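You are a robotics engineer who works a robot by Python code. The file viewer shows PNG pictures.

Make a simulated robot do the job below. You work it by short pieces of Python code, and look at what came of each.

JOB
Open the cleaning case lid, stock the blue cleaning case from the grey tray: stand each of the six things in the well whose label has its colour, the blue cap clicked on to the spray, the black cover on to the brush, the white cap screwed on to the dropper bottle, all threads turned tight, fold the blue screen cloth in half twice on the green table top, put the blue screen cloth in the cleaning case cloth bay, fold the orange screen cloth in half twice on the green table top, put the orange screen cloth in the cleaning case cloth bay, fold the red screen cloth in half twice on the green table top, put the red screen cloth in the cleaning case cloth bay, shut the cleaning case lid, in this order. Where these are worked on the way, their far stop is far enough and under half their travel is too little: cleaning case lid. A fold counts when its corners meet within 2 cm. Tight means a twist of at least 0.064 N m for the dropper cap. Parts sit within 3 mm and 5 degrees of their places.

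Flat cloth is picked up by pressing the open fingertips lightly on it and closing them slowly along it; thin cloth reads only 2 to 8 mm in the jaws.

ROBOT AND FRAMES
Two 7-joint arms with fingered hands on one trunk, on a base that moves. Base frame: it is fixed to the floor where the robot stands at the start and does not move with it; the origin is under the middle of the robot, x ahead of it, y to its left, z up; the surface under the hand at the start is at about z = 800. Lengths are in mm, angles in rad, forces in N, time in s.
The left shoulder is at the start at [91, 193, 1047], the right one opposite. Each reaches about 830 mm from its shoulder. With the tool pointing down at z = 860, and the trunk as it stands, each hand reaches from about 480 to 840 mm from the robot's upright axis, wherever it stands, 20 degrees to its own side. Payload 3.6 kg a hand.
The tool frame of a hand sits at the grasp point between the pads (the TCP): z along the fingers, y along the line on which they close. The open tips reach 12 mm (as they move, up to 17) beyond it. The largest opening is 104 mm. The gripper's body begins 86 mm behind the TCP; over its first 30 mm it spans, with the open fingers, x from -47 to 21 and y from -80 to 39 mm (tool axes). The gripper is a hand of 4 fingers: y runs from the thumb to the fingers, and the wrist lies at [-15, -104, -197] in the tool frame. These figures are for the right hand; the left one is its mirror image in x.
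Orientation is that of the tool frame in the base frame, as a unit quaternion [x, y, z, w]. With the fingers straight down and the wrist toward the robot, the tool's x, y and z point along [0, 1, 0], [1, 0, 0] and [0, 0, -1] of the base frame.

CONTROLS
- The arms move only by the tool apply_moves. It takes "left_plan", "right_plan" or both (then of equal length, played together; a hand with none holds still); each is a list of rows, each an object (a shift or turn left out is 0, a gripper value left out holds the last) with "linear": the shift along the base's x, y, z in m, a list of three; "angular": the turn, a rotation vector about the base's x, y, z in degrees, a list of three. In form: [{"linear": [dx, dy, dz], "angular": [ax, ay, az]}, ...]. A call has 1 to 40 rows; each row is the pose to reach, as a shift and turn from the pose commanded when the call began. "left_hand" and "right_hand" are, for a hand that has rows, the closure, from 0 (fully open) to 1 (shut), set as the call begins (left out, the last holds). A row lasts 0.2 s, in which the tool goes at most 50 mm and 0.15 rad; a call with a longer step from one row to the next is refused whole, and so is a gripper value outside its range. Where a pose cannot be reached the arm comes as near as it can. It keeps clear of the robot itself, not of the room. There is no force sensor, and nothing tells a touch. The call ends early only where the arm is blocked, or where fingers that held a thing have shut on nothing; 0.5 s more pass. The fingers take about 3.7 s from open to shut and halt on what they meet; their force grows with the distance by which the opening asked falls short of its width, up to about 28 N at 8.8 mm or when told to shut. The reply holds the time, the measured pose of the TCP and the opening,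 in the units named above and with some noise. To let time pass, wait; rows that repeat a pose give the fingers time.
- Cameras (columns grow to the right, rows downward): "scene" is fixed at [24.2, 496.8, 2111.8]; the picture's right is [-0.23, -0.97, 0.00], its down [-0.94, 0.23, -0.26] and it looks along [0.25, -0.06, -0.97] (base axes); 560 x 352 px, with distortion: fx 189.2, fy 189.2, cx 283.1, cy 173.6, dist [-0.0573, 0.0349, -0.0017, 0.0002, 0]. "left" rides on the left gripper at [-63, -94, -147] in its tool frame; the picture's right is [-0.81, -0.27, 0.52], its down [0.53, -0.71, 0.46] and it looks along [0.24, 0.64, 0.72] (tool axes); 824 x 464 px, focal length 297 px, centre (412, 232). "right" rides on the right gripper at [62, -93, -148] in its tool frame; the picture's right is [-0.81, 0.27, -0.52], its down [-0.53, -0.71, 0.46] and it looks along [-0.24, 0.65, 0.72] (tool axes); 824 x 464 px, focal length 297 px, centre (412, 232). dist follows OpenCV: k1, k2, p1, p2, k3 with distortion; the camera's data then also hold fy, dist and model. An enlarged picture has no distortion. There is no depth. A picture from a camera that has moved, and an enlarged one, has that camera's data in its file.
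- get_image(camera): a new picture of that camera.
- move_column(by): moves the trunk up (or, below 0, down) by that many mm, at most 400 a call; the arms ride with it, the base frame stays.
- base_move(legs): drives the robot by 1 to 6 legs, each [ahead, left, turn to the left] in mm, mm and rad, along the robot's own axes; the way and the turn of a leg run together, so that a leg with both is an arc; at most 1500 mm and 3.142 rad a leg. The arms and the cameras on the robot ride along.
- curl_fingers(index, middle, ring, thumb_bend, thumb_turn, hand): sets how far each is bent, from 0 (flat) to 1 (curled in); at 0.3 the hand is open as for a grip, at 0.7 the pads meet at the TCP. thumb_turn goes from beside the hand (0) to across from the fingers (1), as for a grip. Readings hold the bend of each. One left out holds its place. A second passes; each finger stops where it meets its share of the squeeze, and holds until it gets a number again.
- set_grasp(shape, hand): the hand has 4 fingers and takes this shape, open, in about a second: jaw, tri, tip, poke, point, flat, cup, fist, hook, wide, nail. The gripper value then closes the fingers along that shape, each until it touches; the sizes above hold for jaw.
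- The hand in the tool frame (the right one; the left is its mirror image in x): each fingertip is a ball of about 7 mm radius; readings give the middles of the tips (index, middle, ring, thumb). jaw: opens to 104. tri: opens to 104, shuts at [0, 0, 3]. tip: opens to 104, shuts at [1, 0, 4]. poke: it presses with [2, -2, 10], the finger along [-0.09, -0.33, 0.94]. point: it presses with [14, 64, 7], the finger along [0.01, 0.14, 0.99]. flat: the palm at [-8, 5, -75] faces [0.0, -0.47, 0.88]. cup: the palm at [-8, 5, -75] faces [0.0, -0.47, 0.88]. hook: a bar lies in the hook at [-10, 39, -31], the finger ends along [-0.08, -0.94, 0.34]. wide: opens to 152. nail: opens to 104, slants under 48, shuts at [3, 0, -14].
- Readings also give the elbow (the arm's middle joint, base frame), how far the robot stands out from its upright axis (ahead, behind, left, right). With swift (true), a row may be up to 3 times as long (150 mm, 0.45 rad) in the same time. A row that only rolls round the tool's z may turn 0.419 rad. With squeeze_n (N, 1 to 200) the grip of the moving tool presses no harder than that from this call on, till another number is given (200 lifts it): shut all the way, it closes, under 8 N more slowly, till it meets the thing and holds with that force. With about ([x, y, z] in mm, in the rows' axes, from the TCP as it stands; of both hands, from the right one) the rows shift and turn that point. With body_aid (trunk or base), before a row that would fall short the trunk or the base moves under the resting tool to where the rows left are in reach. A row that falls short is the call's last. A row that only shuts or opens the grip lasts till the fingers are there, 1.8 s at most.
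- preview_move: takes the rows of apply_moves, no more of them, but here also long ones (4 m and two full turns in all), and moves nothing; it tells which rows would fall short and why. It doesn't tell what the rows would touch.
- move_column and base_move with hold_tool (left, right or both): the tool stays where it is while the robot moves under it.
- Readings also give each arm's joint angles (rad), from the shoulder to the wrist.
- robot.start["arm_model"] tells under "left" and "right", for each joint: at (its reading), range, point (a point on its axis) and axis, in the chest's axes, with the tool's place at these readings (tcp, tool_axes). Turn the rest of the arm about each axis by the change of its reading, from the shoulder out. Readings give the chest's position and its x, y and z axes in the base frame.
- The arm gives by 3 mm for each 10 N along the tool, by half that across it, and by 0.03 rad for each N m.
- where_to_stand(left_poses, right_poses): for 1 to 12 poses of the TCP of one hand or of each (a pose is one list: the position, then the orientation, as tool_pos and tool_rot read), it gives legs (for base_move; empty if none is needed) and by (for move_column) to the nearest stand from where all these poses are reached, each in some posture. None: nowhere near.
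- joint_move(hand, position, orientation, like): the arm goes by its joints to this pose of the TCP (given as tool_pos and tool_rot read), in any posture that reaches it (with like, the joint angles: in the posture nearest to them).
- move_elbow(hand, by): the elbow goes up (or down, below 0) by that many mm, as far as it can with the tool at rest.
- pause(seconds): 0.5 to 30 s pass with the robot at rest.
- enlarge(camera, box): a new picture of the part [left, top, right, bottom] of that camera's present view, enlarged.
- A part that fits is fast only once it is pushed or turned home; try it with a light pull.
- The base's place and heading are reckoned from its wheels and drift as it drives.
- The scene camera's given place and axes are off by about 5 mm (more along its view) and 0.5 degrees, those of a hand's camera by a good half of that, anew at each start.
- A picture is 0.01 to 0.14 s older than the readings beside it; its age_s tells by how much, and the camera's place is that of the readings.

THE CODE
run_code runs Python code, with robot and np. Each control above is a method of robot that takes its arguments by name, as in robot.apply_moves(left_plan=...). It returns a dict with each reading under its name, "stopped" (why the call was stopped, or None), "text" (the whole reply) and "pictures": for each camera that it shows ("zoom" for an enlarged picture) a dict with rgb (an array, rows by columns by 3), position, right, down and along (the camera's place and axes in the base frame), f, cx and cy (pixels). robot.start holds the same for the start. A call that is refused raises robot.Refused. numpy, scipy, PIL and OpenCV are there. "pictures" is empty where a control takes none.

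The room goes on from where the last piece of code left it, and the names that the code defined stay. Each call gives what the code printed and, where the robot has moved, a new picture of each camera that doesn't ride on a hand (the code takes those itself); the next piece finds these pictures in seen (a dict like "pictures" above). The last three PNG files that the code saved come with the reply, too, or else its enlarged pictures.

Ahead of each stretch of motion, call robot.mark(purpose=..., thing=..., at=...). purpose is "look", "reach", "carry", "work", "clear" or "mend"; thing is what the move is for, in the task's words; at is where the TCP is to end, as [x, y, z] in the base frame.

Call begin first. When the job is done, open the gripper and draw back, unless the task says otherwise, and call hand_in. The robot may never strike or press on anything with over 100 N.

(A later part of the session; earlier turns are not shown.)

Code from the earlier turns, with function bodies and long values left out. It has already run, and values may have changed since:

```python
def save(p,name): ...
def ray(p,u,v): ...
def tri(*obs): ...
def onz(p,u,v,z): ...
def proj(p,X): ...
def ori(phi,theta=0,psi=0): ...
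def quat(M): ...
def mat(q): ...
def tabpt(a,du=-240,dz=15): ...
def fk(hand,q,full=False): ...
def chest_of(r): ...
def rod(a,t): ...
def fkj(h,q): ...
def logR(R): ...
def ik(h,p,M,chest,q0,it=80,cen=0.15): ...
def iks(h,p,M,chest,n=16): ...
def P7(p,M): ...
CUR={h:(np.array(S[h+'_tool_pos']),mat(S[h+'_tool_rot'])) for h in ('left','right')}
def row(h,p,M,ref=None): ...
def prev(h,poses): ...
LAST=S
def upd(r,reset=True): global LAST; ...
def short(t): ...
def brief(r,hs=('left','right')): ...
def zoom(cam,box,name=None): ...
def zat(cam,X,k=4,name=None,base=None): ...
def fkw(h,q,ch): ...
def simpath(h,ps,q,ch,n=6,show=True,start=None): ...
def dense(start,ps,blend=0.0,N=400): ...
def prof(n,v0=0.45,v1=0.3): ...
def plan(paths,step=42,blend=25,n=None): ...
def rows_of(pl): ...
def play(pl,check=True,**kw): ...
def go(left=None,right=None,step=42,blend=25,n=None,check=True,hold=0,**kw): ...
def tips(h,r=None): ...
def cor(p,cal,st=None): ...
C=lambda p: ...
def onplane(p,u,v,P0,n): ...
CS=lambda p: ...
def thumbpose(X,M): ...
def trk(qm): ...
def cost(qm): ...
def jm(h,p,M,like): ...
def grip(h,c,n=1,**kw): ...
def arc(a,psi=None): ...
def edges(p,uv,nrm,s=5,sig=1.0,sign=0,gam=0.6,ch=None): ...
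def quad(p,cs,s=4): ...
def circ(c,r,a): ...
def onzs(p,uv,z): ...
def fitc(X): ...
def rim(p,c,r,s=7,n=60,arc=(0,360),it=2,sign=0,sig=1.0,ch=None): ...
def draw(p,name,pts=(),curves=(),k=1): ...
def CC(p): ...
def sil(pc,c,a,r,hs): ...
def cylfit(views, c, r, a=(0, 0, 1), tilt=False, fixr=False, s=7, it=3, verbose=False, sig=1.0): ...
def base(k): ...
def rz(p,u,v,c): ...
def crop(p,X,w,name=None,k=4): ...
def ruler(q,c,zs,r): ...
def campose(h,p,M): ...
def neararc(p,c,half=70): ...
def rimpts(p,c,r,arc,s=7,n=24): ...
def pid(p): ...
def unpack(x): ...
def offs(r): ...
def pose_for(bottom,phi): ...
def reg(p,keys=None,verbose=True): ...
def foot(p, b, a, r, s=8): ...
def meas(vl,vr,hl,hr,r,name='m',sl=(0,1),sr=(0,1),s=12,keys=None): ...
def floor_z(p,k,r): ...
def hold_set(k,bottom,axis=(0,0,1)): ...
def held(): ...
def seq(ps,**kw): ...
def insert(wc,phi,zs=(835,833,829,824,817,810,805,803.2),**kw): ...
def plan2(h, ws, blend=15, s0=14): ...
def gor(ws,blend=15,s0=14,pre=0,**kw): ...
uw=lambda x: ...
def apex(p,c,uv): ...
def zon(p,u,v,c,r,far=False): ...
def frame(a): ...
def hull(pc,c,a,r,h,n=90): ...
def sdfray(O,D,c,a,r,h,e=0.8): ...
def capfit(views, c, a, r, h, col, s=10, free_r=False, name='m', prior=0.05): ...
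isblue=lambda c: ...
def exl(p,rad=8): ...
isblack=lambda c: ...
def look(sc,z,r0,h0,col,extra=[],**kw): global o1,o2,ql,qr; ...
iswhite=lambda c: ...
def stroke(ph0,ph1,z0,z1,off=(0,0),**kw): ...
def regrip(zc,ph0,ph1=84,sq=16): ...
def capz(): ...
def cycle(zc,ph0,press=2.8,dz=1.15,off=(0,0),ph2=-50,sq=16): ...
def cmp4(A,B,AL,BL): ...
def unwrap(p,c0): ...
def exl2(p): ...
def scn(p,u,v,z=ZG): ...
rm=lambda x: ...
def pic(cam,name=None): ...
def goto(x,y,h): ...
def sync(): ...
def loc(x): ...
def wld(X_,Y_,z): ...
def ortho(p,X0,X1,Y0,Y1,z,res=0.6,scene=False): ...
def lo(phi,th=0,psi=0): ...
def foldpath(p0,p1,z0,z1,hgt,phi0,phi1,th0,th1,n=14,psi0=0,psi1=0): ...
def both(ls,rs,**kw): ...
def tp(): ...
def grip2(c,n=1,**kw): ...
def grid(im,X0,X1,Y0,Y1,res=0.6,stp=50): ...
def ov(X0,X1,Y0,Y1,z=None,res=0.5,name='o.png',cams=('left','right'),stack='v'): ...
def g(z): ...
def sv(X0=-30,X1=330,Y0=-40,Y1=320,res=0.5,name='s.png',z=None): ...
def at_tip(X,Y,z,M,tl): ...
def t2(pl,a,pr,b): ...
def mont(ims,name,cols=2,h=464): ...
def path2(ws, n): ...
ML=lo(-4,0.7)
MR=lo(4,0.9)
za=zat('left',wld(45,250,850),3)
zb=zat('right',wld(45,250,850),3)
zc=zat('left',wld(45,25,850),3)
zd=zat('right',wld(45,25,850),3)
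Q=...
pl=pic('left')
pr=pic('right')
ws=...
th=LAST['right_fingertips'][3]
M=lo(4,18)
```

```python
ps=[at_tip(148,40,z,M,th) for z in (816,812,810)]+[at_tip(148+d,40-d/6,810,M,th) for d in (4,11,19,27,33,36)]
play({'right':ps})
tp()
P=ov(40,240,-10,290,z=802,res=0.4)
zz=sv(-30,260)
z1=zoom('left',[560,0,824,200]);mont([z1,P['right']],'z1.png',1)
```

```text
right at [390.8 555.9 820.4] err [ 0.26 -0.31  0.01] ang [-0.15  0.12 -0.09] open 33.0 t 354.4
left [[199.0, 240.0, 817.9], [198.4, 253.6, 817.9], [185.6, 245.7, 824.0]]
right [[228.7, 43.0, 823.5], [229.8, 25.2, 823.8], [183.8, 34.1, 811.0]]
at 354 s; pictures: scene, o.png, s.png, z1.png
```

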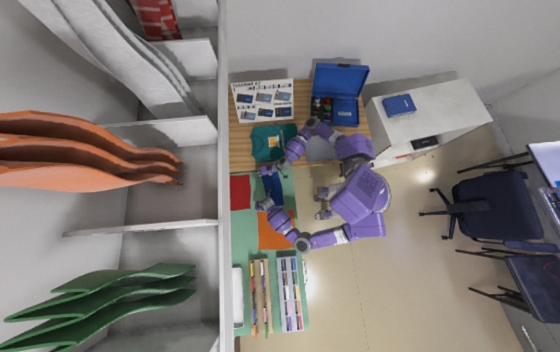

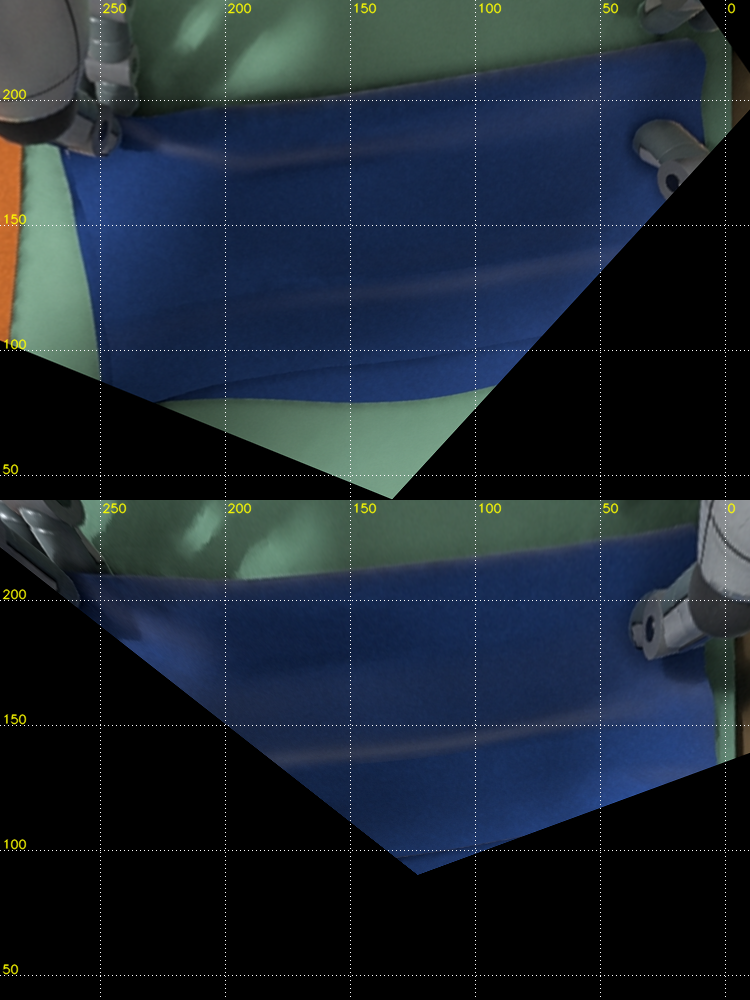

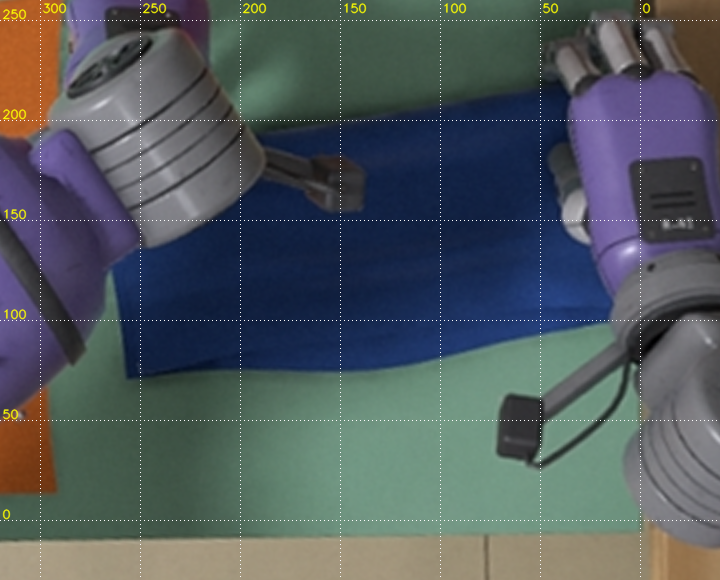

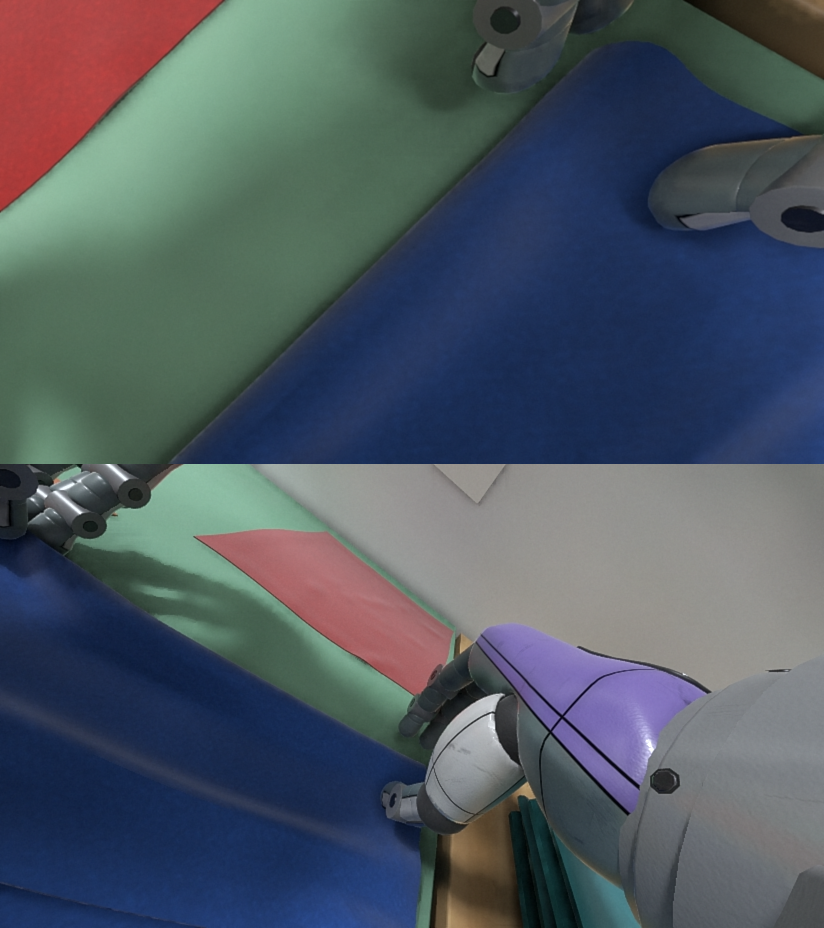

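```python
robot.mark(purpose='clear',thing='blue screen cloth',at=wld(140,50,885).tolist())
wl=[(200,244,821.5,-22),(202,244,823,-22),(206,244,825,-22),(210,244,828,-21),(211,244,840,-15),(203,243,856,-8),(185,241,872,-1),(160,238,882,4),(135,234,886,6)]
p0=CUR['right'][0];a0=loc(p0)
wr=[(a0[0],a0[1],p0[2]+2,18),(a0[0],a0[1],p0[2]+8,18),(a0[0]-1,a0[1],p0[2]+18,17),(a0[0]-4,a0[1]+1,p0[2]+30,15),(a0[0]-10,38,862,13),(185,40,873,11),(170,42,881,9),(155,44,885,7),(145,46,886,6)]
both([(wld(x,y,z),lo(-4,t)) for x,y,z,t in wl],[(wld(x,y,z),lo(4,t)) for x,y,z,t in wr],left_hand=0.7,right_hand=0.7)
P=ov(50,250,-15,285,z=801,res=0.35)
z1=zat('right',wld(107,5,801),4);z2=zat('left',wld(78,250,801),4);z3=zat('left',wld(85,125,801),4);z4=zat('left',wld(107,5,801),4)
mont([z1,z2,z3,z4],'z1.png')
```

```text
left at [182.6 517.  886.6] err [-0.4   0.06  0.6 ] ang [ 0.36  0.07 -0.1 ] open 31.7 t 356.7
right at [370.1 497.6 885.6] err [-0.15  0.19 -0.4 ] ang [ 0.2   0.03 -0.16] open 30.2 t 356.7
at 357 s; pictures: scene, o.png, z1.png
```

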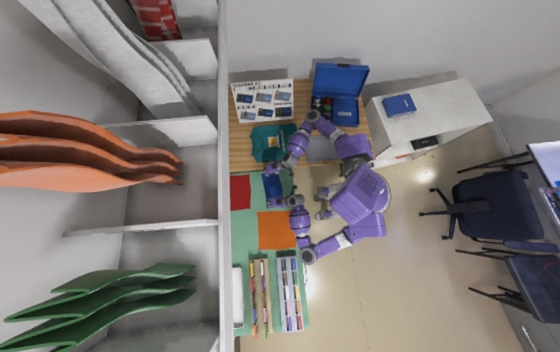

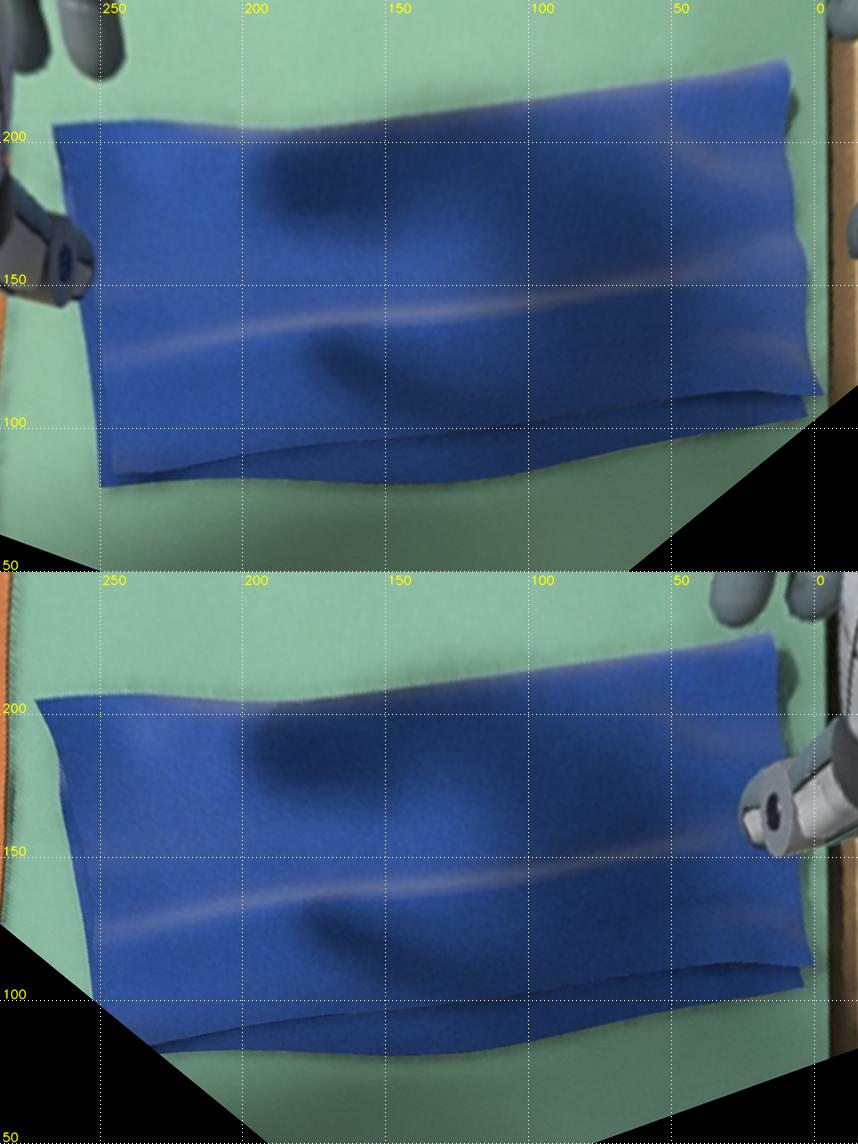

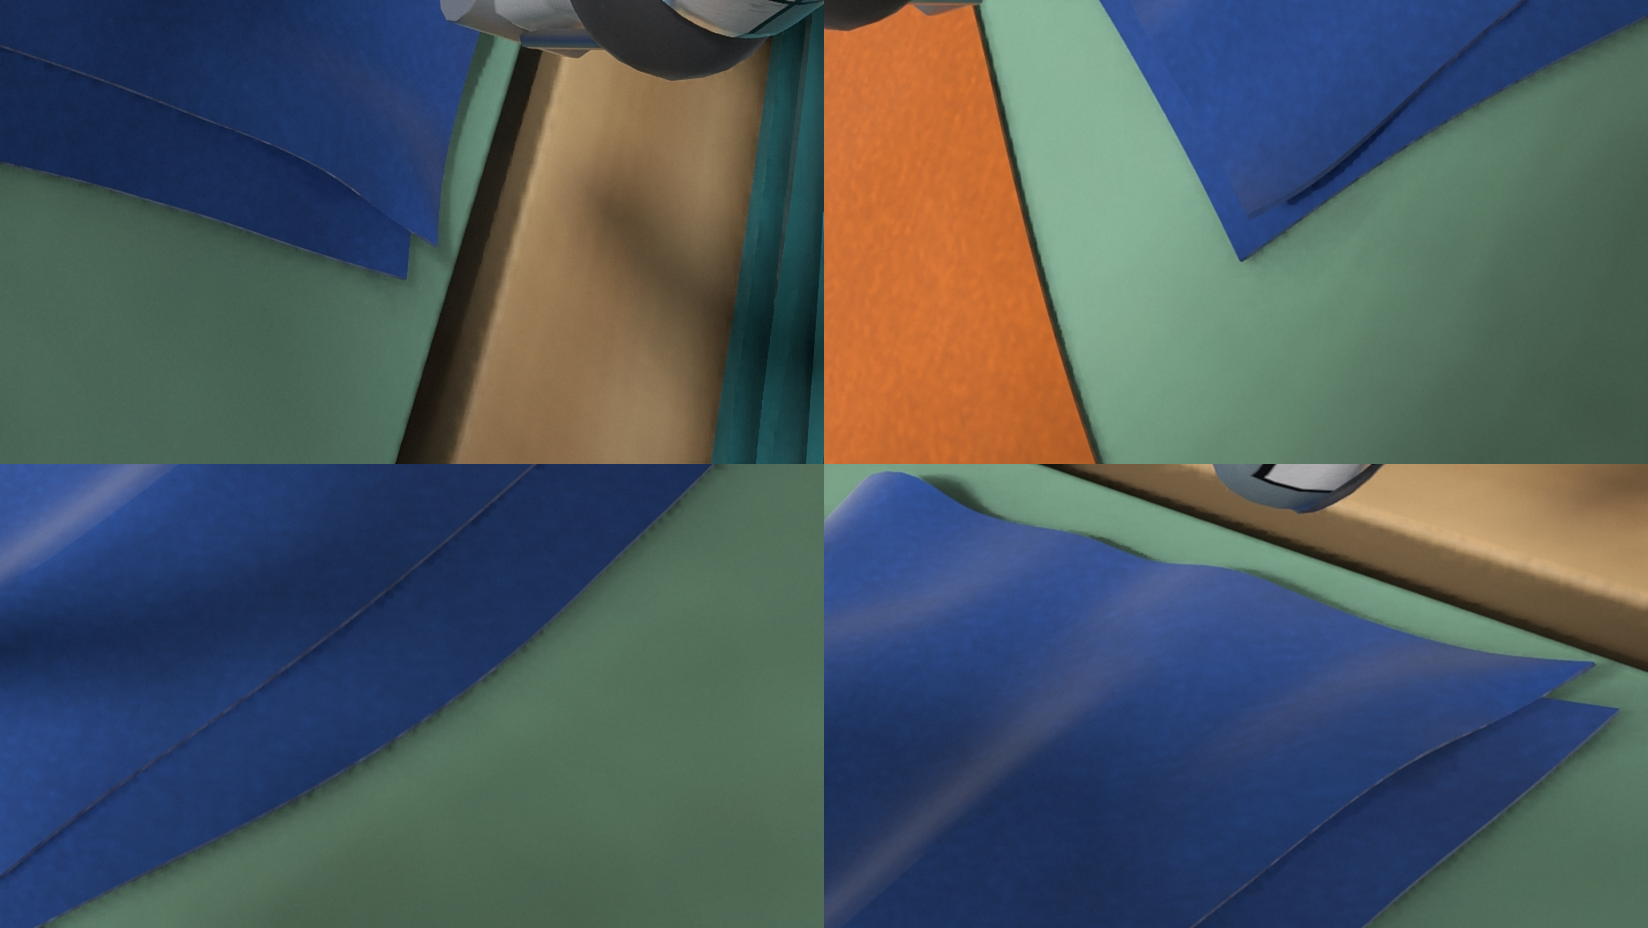

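```python
TLl=np.array([[-5.8,21.7,4.0],[11.5,22,3.7],[28,22,0.6],[0.3,-22.5,3.1]]);TLr=TLl*[-1,1,1]
def tipsat(p,M,h):
    T=p+(TLl if h=='left' else TLr)@M.T;return np.c_[loc(T),T[:,2]].round(1).tolist()
for ps_ in (8,-8): print(ps_,tipsat(wld(91,124,813),lo(-81,1.5,ps_),'left'))
print(tipsat(wld(192,136,813),lo(96,0.9,0),'right'))
def pv(L,R):
    t=robot.preview_move(left_plan=[row('left',*x) for x in L],right_plan=[row('right',*x) for x in R])['text'];print(t[:600])
for sgn in (8,-8):
    L=[(wld(91,124,850),lo(-81,1.5,sgn)),(wld(91,124,811),lo(-81,1.5,sgn)),(wld(85,180,960),lo(-81,0,sgn)),(wld(100,40,822),lo(-81,-20,sgn))]
    R=[(wld(192,136,850),lo(96,.9)),(wld(192,136,811),lo(96,.9)),(wld(186,192,960),lo(96,0)),(wld(201,52,822),lo(96,20))]
    pv(L,R)
```

```text
8 [[89.3, 101.6, 808.8], [106.2, 104.1, 811.5], [121.9, 106.7, 816.9], [88.2, 146.3, 809.4]]
-8 [[88.2, 101.5, 810.4], [105.2, 103.8, 808.3], [121.8, 106.5, 809.1], [87.4, 146.1, 809.3]]
[[184.0, 157.0, 809.3], [201.1, 159.1, 809.6], [217.5, 160.8, 812.7], [194.6, 113.7, 809.5]]
every row is in reach
left fingertips at the last pose, as now bent (base frame): [[389.0, 446.0, 810.0], [390.0, 463.0, 812.0], [392.0, 479.0, 817.0], [346.0, 452.0, 828.0]]
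right fingertips at the last pose, as now bent (base frame): [[350.0, 549.0, 826.0], [351.0, 566.0, 826.0], [353.0, 582.0, 830.0], [395.0, 553.0, 811.0]]
every row is in reach
left fingertips at the last pose, as now bent (base frame): [[390.0, 445.0, 811.0], [389.0, 462.0, 809.0], [389.0, 478.0, 810.0], [346.0, 451.0, 828.0]]
right fingertips at the last pose, as now bent (base frame): [[350.0, 549.0, 826.0], [351.0, 566.0, 826.0], [353.0, 582.0, 830.0], [395.0, 553.0, 811.0]]
at 357 s; pictures: scene
```

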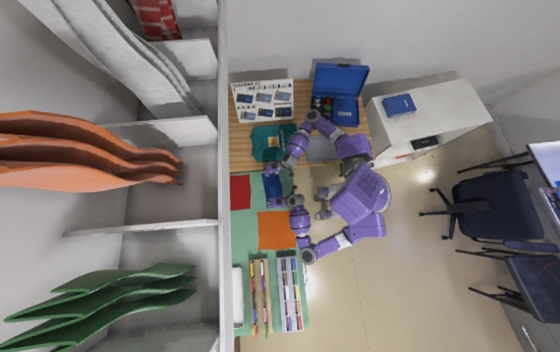

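```python
robot.mark(purpose='reach',thing='blue screen cloth',at=wld(192,136,811).tolist())
def ss(x): x=np.clip(x,0,1);return x*x*(3-2*x)
L=[];R=[]
for s in np.linspace(0,1,19)[1:]:
    a=ss(s/0.5);b=ss((s-0.15)/0.85);c=np.clip(s/0.8,0,1);c=0.6*c+0.4*ss(c);d=ss((s-0.3)/0.7)
    L.append((wld(135+(90.5-135)*a,234+(124-234)*b,886-60*d),lo(-4-77*c,6-4.5*c,8*c)))
    R.append((wld(145+(192-145)*a,46+(136-46)*b,886-60*d),lo(4+92*c,6-5.1*c)))
both(L,R)
tp()
pl=pic('left');pr=pic('right');mont([pl,pr],'z2.png',1)
P=ov(50,250,50,200,z=801,res=0.3,stack='h')
```

```text
left at [284.7 455.5 826. ] err [ 0.02 -0.28  0.  ] ang [-0.14  0.11  0.14] open 31.7 t 360.6
right at [289.  558.2 825.7] err [ 0.29  0.29 -0.3 ] ang [-0.1   0.16  0.  ] open 30.2 t 360.6
left [[88.1, 100.1, 821.9], [105.0, 103.0, 823.6], [87.0, 147.3, 823.5]]
right [[183.3, 158.0, 821.9], [201.1, 159.9, 822.3], [194.5, 112.4, 822.3]]
at 361 s; pictures: scene, z2.png, o.png
```

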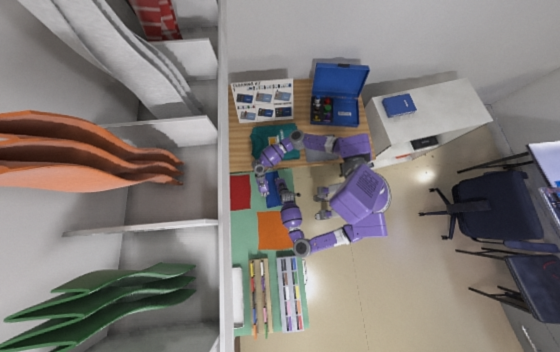

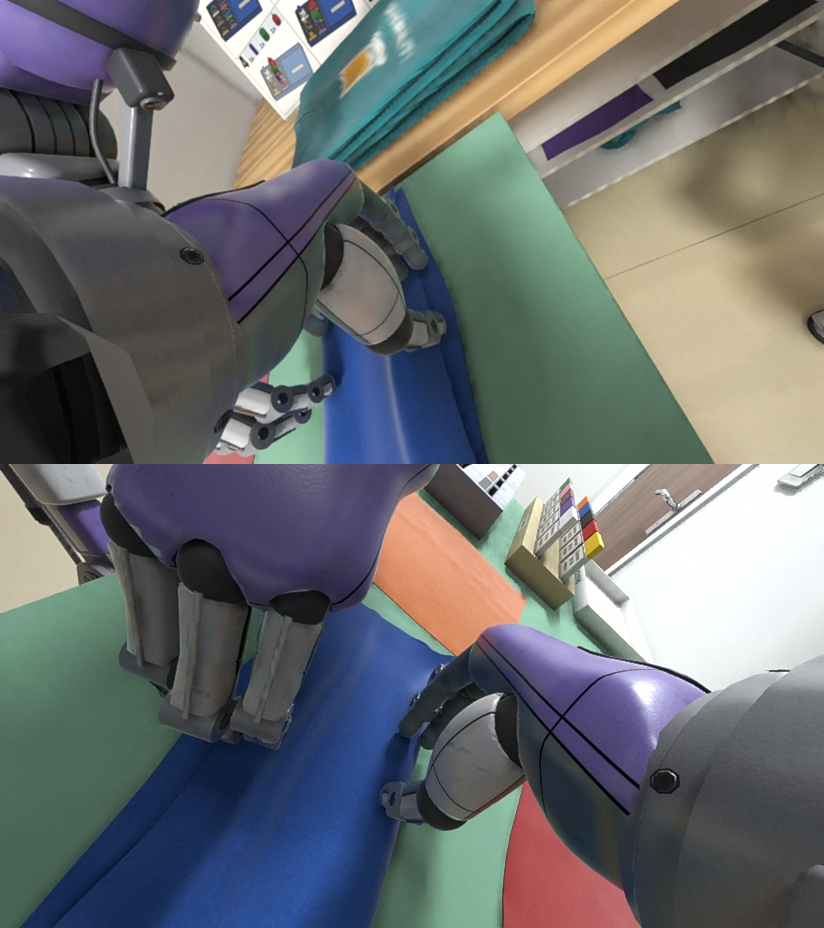

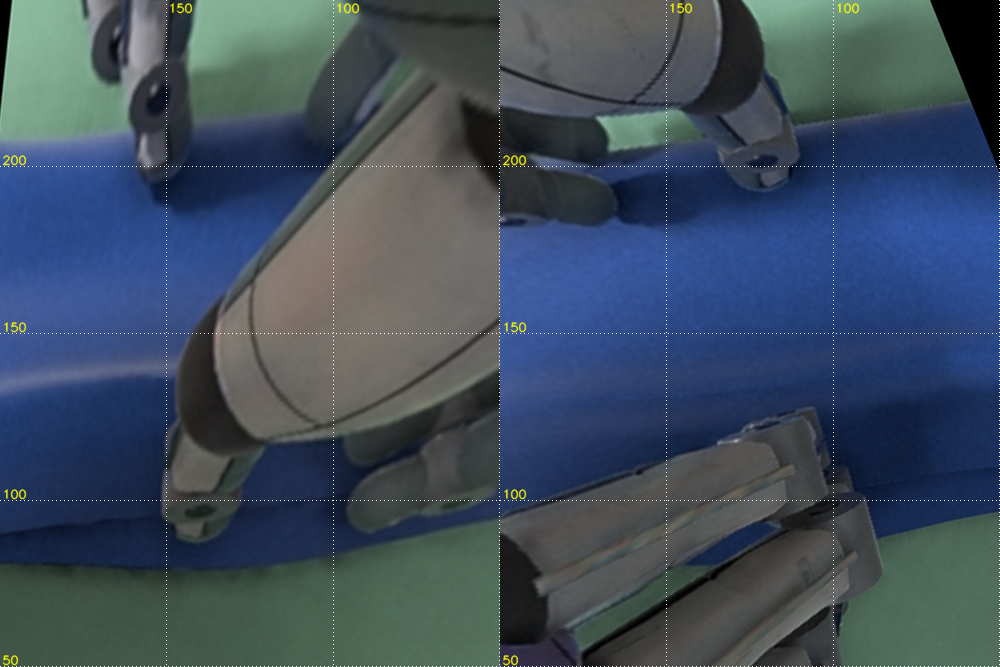

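```python
robot.mark(purpose='work',thing='blue screen cloth',at=wld(192,136,811).tolist())
ML=lo(-81,3.2,8);MR=lo(96,0.7)
zs=(819,814,810.3)
both([(wld(91,124,z),ML) for z in zs],[(wld(191,136,z),MR) for z in zs])
tp()
za=zat('left',wld(91,124,805),4);zb=zat('right',wld(191,136,805),4)
grip2(1.0,n=5,squeeze_n=12)
zs=(814,822,834,845)
both([(wld(91,124,z),ML) for z in zs],[(wld(191,136,z),MR) for z in zs])
tp()
zc=zat('left',wld(91,124,825),3);zd=zat('right',wld(150,130,820),2)
mont([za,zb,zc,zd],'z1.png')
pl=pic('left');pr=pic('right');mont([pl,pr],'z2.png',1)
```

```text
left at [285.3 455.7 814. ] err [ 0.54 -0.58  3.7 ] ang [-0.06  0.1   0.19] open 32.0 t 361.4
right at [288.7 557.  813.6] err [0.15 0.08 3.3 ] ang [ 0.15  0.43 -0.08] open 30.4 t 361.4
left [[88.4, 99.4, 810.6], [105.3, 102.3, 812.3], [87.3, 146.6, 810.8]]
right [[182.2, 158.1, 809.8], [199.9, 160.0, 810.3], [193.2, 112.5, 810.1]]
left open 0.0 err [-1.06 -0.08  3.4 ] [[-6.7, -0.5, 3.1], [10.5, -0.5, 3.8], [26.9, 0.4, 0.9], [1.8, -7.0, 3.3]]
right open 0.0 err [-0.85  0.18  2.4 ] [[7.5, -1.0, 3.5], [-11.4, -3.9, 2.1], [-26.6, -1.1, 1.2], [-1.3, -11.7, 1.0]]
t 364.6 None
left at [284.3 455.7 845.2] err [-0.46 -0.58  0.2 ] ang [-0.14  0.18  0.19] open 0.0 t 365.9
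right at [289.3 557.4 844.9] err [ 0.75  0.48 -0.1 ] ang [ 0.06 -0.13 -0.  ] open 0.0 t 365.9
left [[85.4, 120.1, 841.0], [101.7, 123.2, 842.1], [91.5, 131.5, 841.8]]
right [[184.2, 133.6, 841.4], [203.3, 132.7, 842.8], [195.8, 125.1, 842.4]]
at 368 s; pictures: scene, z1.png, z2.png
```

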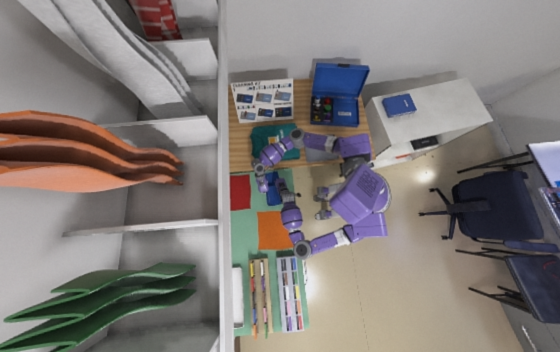

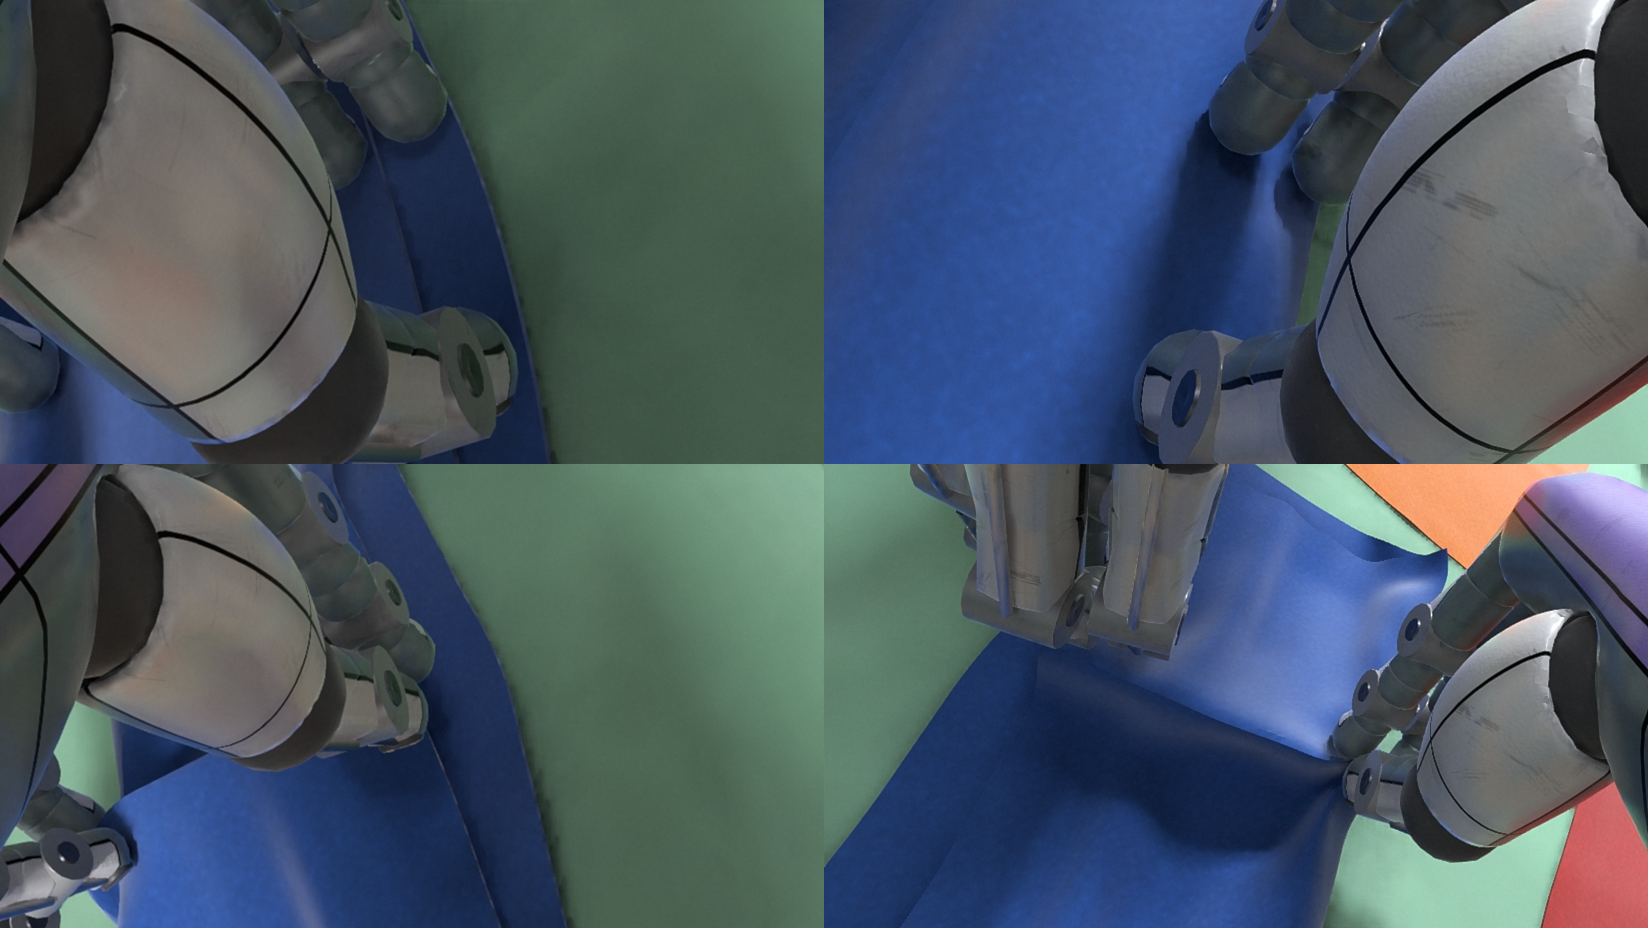

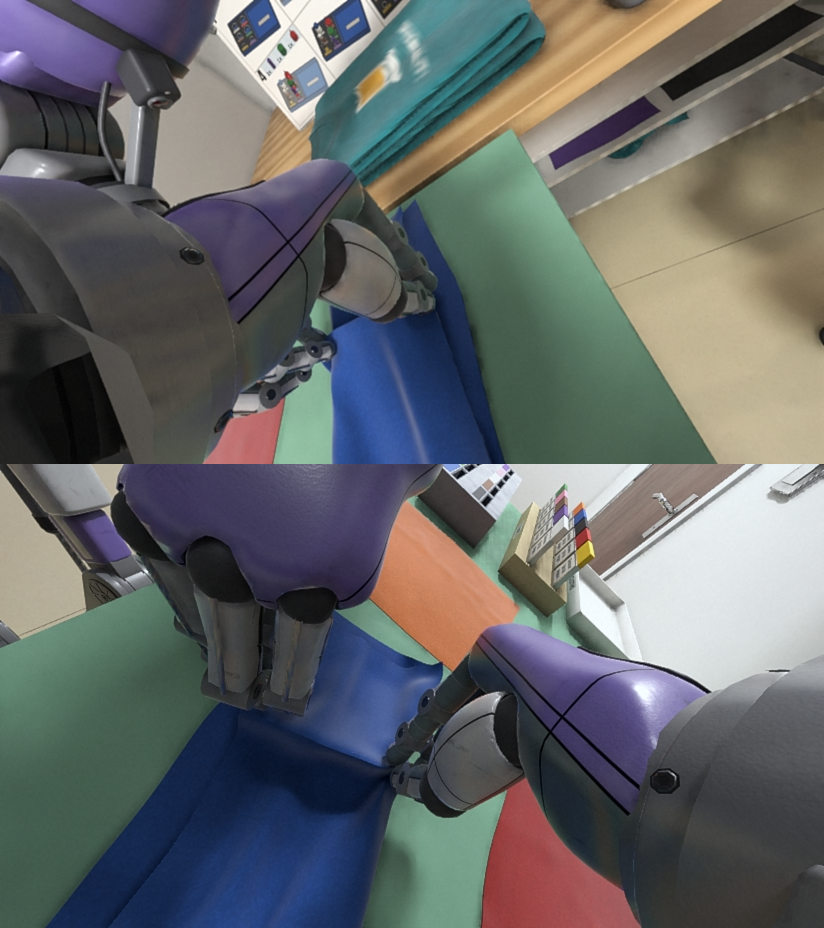

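```python
P=ov(50,250,-10,280,z=801,res=0.4)
za=zat('left',wld(91,124,805),3);zb=zat('right',wld(95,120,805),3)
mont([za,zb],'z1.png',1)
zz=sv(20,260,-20,300)
```

```text
at 372 s; pictures: o.png, z1.png, s.png
```

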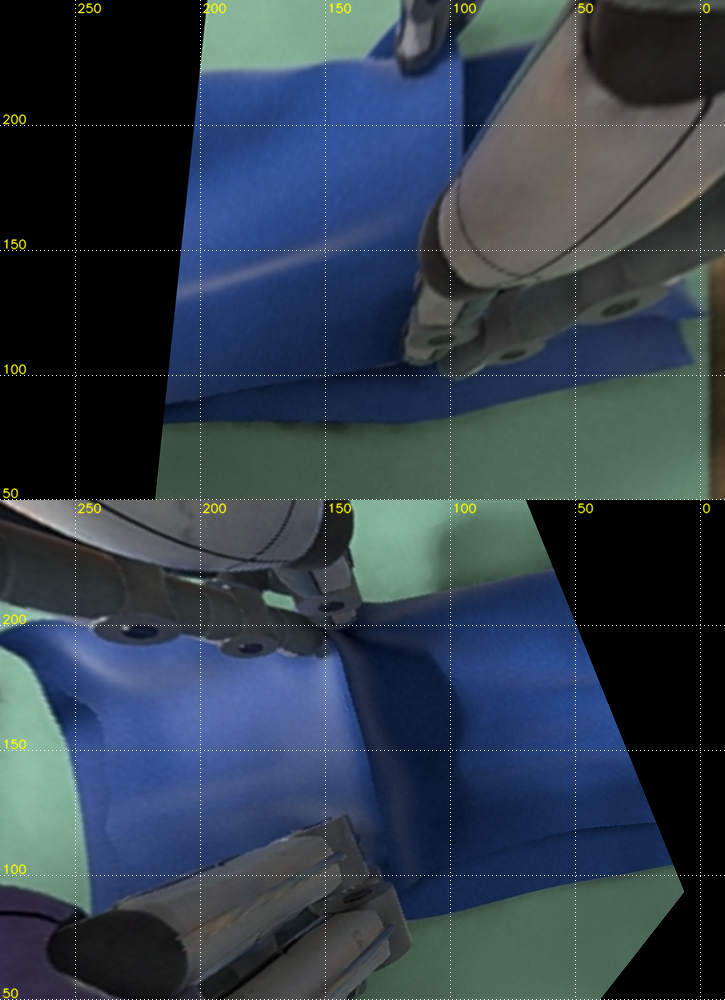

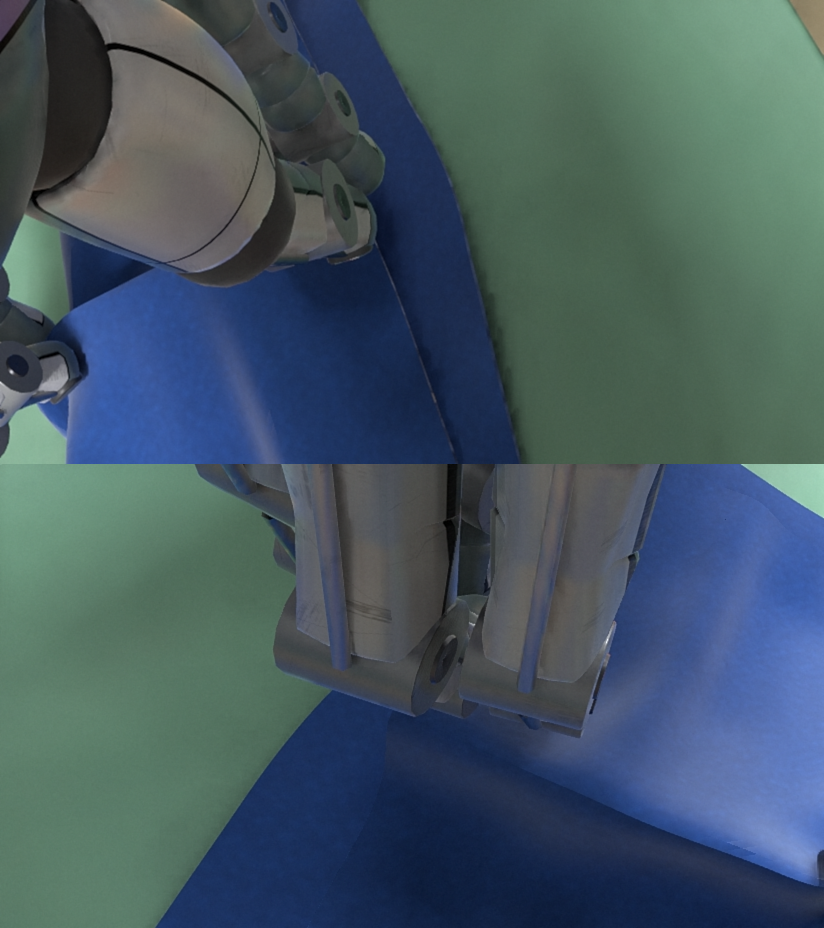

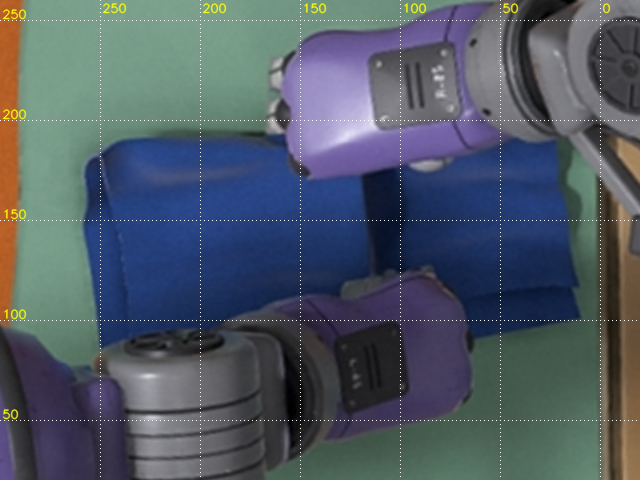

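```python
robot.mark(purpose='mend',thing='blue screen cloth',at=wld(97,124,811).tolist())
ML=lo(-79,2.2,3)
play({'left':[(wld(x,124.5,z),lo(-81+2*s,3.2-s,8-5*s)) for x,z,s in ((92,843,.2),(94,838,.5),(96,832,.8),(97,825,1),(97,819,1),(97,814,1),(97,810,1))]},left_hand=0.69)
tp()
za=zat('left',wld(95,124,805),4)
grip('left',1.0,n=5,squeeze_n=12)
zb=zat('left',wld(95,124,805),4)
play({'left':[(wld(97,124.5,z),ML) for z in (814,822,834,842)]})
tp()
zc=zat('left',wld(91,124,825),3);zd=zat('right',wld(120,125,820),2.5)
mont([za,zb,zc,zd],'z1.png')
```

```text
left at [285.5 461.7 813.5] err [ 0.29 -0.58  3.5 ] ang [ 0.29 -0.03 -0.19] open 32.2 t 373.9
left [[95.3, 100.7, 811.1], [112.6, 103.6, 811.1], [93.2, 148.3, 809.4]]
right [[183.7, 134.0, 841.4], [202.8, 133.1, 842.8], [195.2, 125.6, 842.4]]
left open 0.0 tips [[-7.2, -3.6, 2.2], [10.0, -3.4, 2.4], [28.1, 0.2, 0.6], [0.9, -10.0, 2.3]] pos [284.2, 462.0, 812.5] t 376.8 
left at [285.  462.1 842. ] err [-0.21 -0.18  0.  ] ang [-0.12  0.04 -0.19] open 0.0 t 378.1
left [[91.2, 124.8, 839.3], [106.2, 129.1, 839.3], [96.5, 133.8, 839.7]]
right [[184.1, 133.9, 841.5], [203.2, 133.0, 842.9], [195.6, 125.4, 842.5]]
at 378 s; pictures: scene, z1.png
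```

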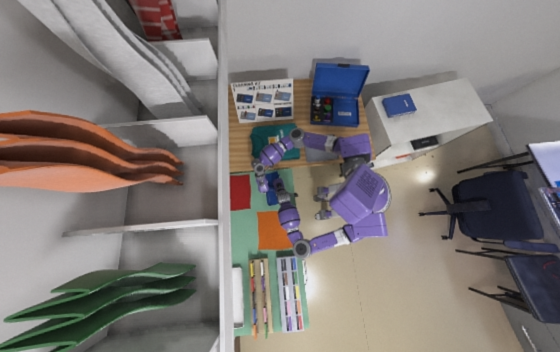

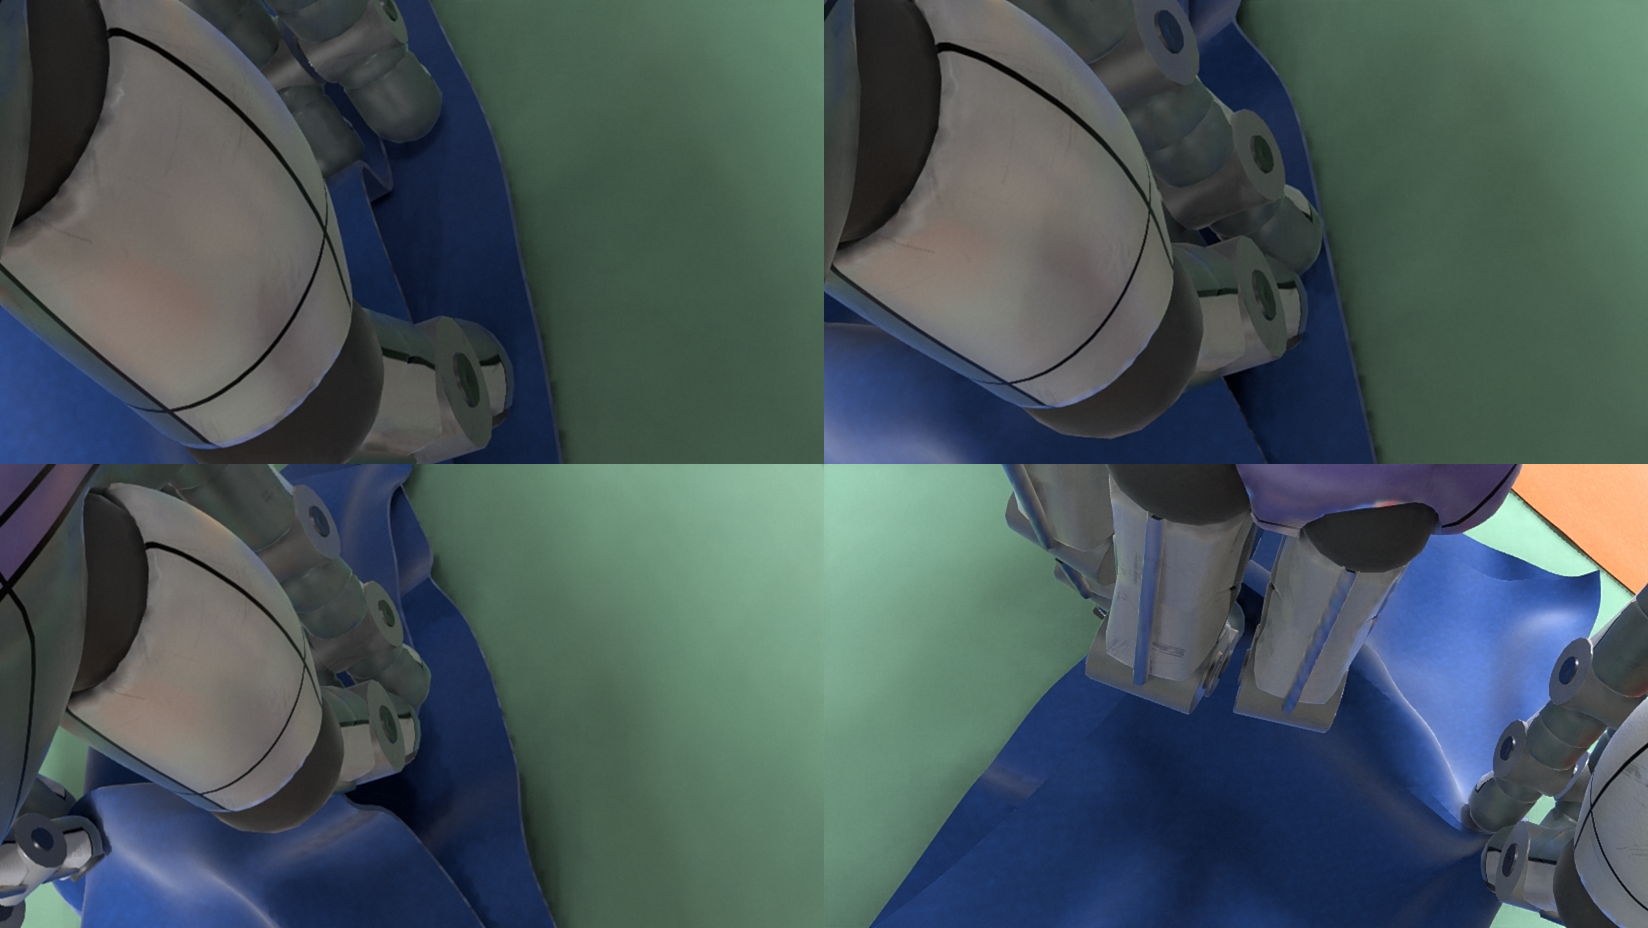

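```python
r=robot.set_grasp(shape='tip',hand='left');upd(r,False)
P=ov(50,250,-10,280,z=801,res=0.4)
za=zat('left',wld(91,124,805),2);zb=zat('right',wld(115,110,805),2)
mont([za,zb],'z1.png',1)
zz=sv(20,260,-20,300)
```

```text
at 381 s; pictures: scene, o.png, z1.png, s.png
```

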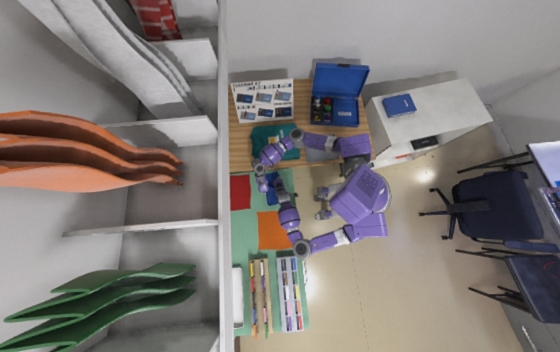

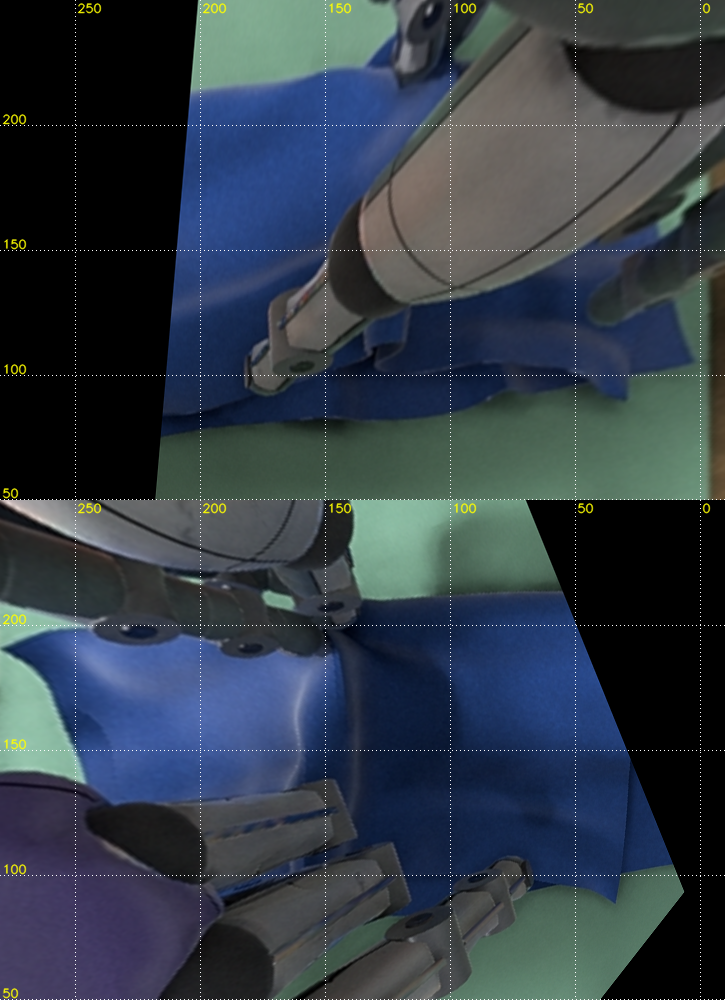

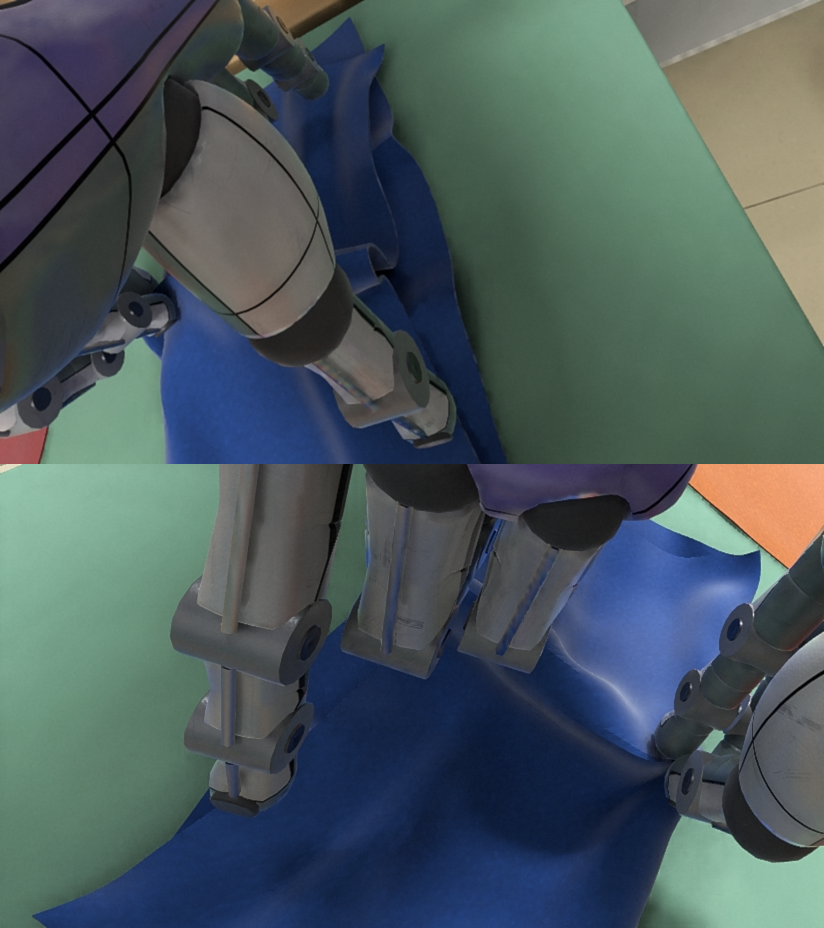

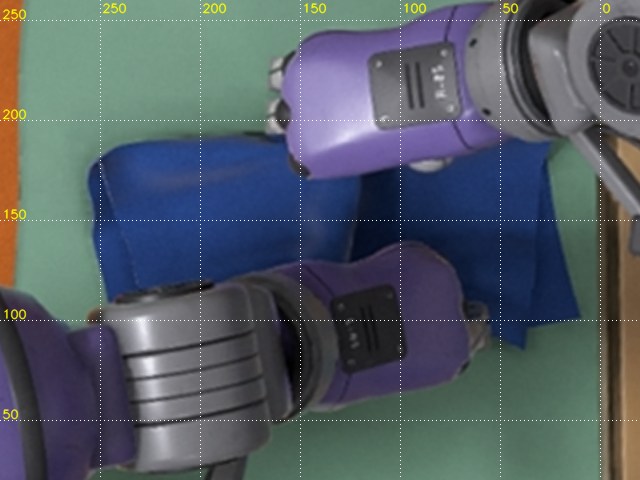

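```python
robot.mark(purpose='mend',thing='blue screen cloth',at=wld(191,136,812).tolist())
thL=[0,-23.3,3.1];M1=lo(-84,12,0)
pT=at_tip(88,152,826,M1,thL)[0];a=loc(pT)
L=[];R=[]
for s in np.linspace(0,1,11)[1:]:
    e=ss(s)
    L.append((wld(97+(a[0]-97)*e,124.5+(a[1]-124.5)*e,842+(pT[2]-842)*e),lo(-79-5*e,2.2+9.8*e,3-3*e)))
    R.append((wld(191,136,845-(845-812)*e),MR))
both(L,R,left_hand=0.7)
thL=LAST['left_fingertips'][3];print(thL)
L=[at_tip(88,152,z,M1,thL) for z in (818,812,809)]+[at_tip(88-d*0.1,152+d,809,M1,thL) for d in (3,8,13,16)]
R=[(wld(191,136,812),MR)]*7
both(L,R,right_hand=0.66)
tp()
P=ov(50,250,-10,280,z=801,res=0.4)
zz=sv(20,260,-20,300)
```

```text
left at [279.  456.3 834.3] err [ 0.25 -0.24  0.42] ang [ 0.13 -0.02  0.24] open 32.8 t 383.6
right at [288.9 557.3 813.2] err [0.35 0.38 1.2 ] ang [ 0.06 -0.13 -0.  ] open 0.0 t 383.6
[-0.5, -23.4, 3.7]
left at [262.9 457.3 818.3] err [ 0.2  -0.66  0.82] ang [ 0.13 -0.02  0.24] open 30.4 t 385.5
right at [288.7 557.2 812.5] err [0.15 0.28 0.5 ] ang [0.06 0.03 0.08] open 28.6 t 385.5
left [[90.4, 122.7, 819.2], [96.0, 160.8, 864.3], [85.7, 167.7, 809.8]]
right [[182.7, 157.9, 809.7], [198.9, 160.4, 809.9], [191.4, 126.0, 811.5]]
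at 386 s; pictures: scene, o.png, s.png
```

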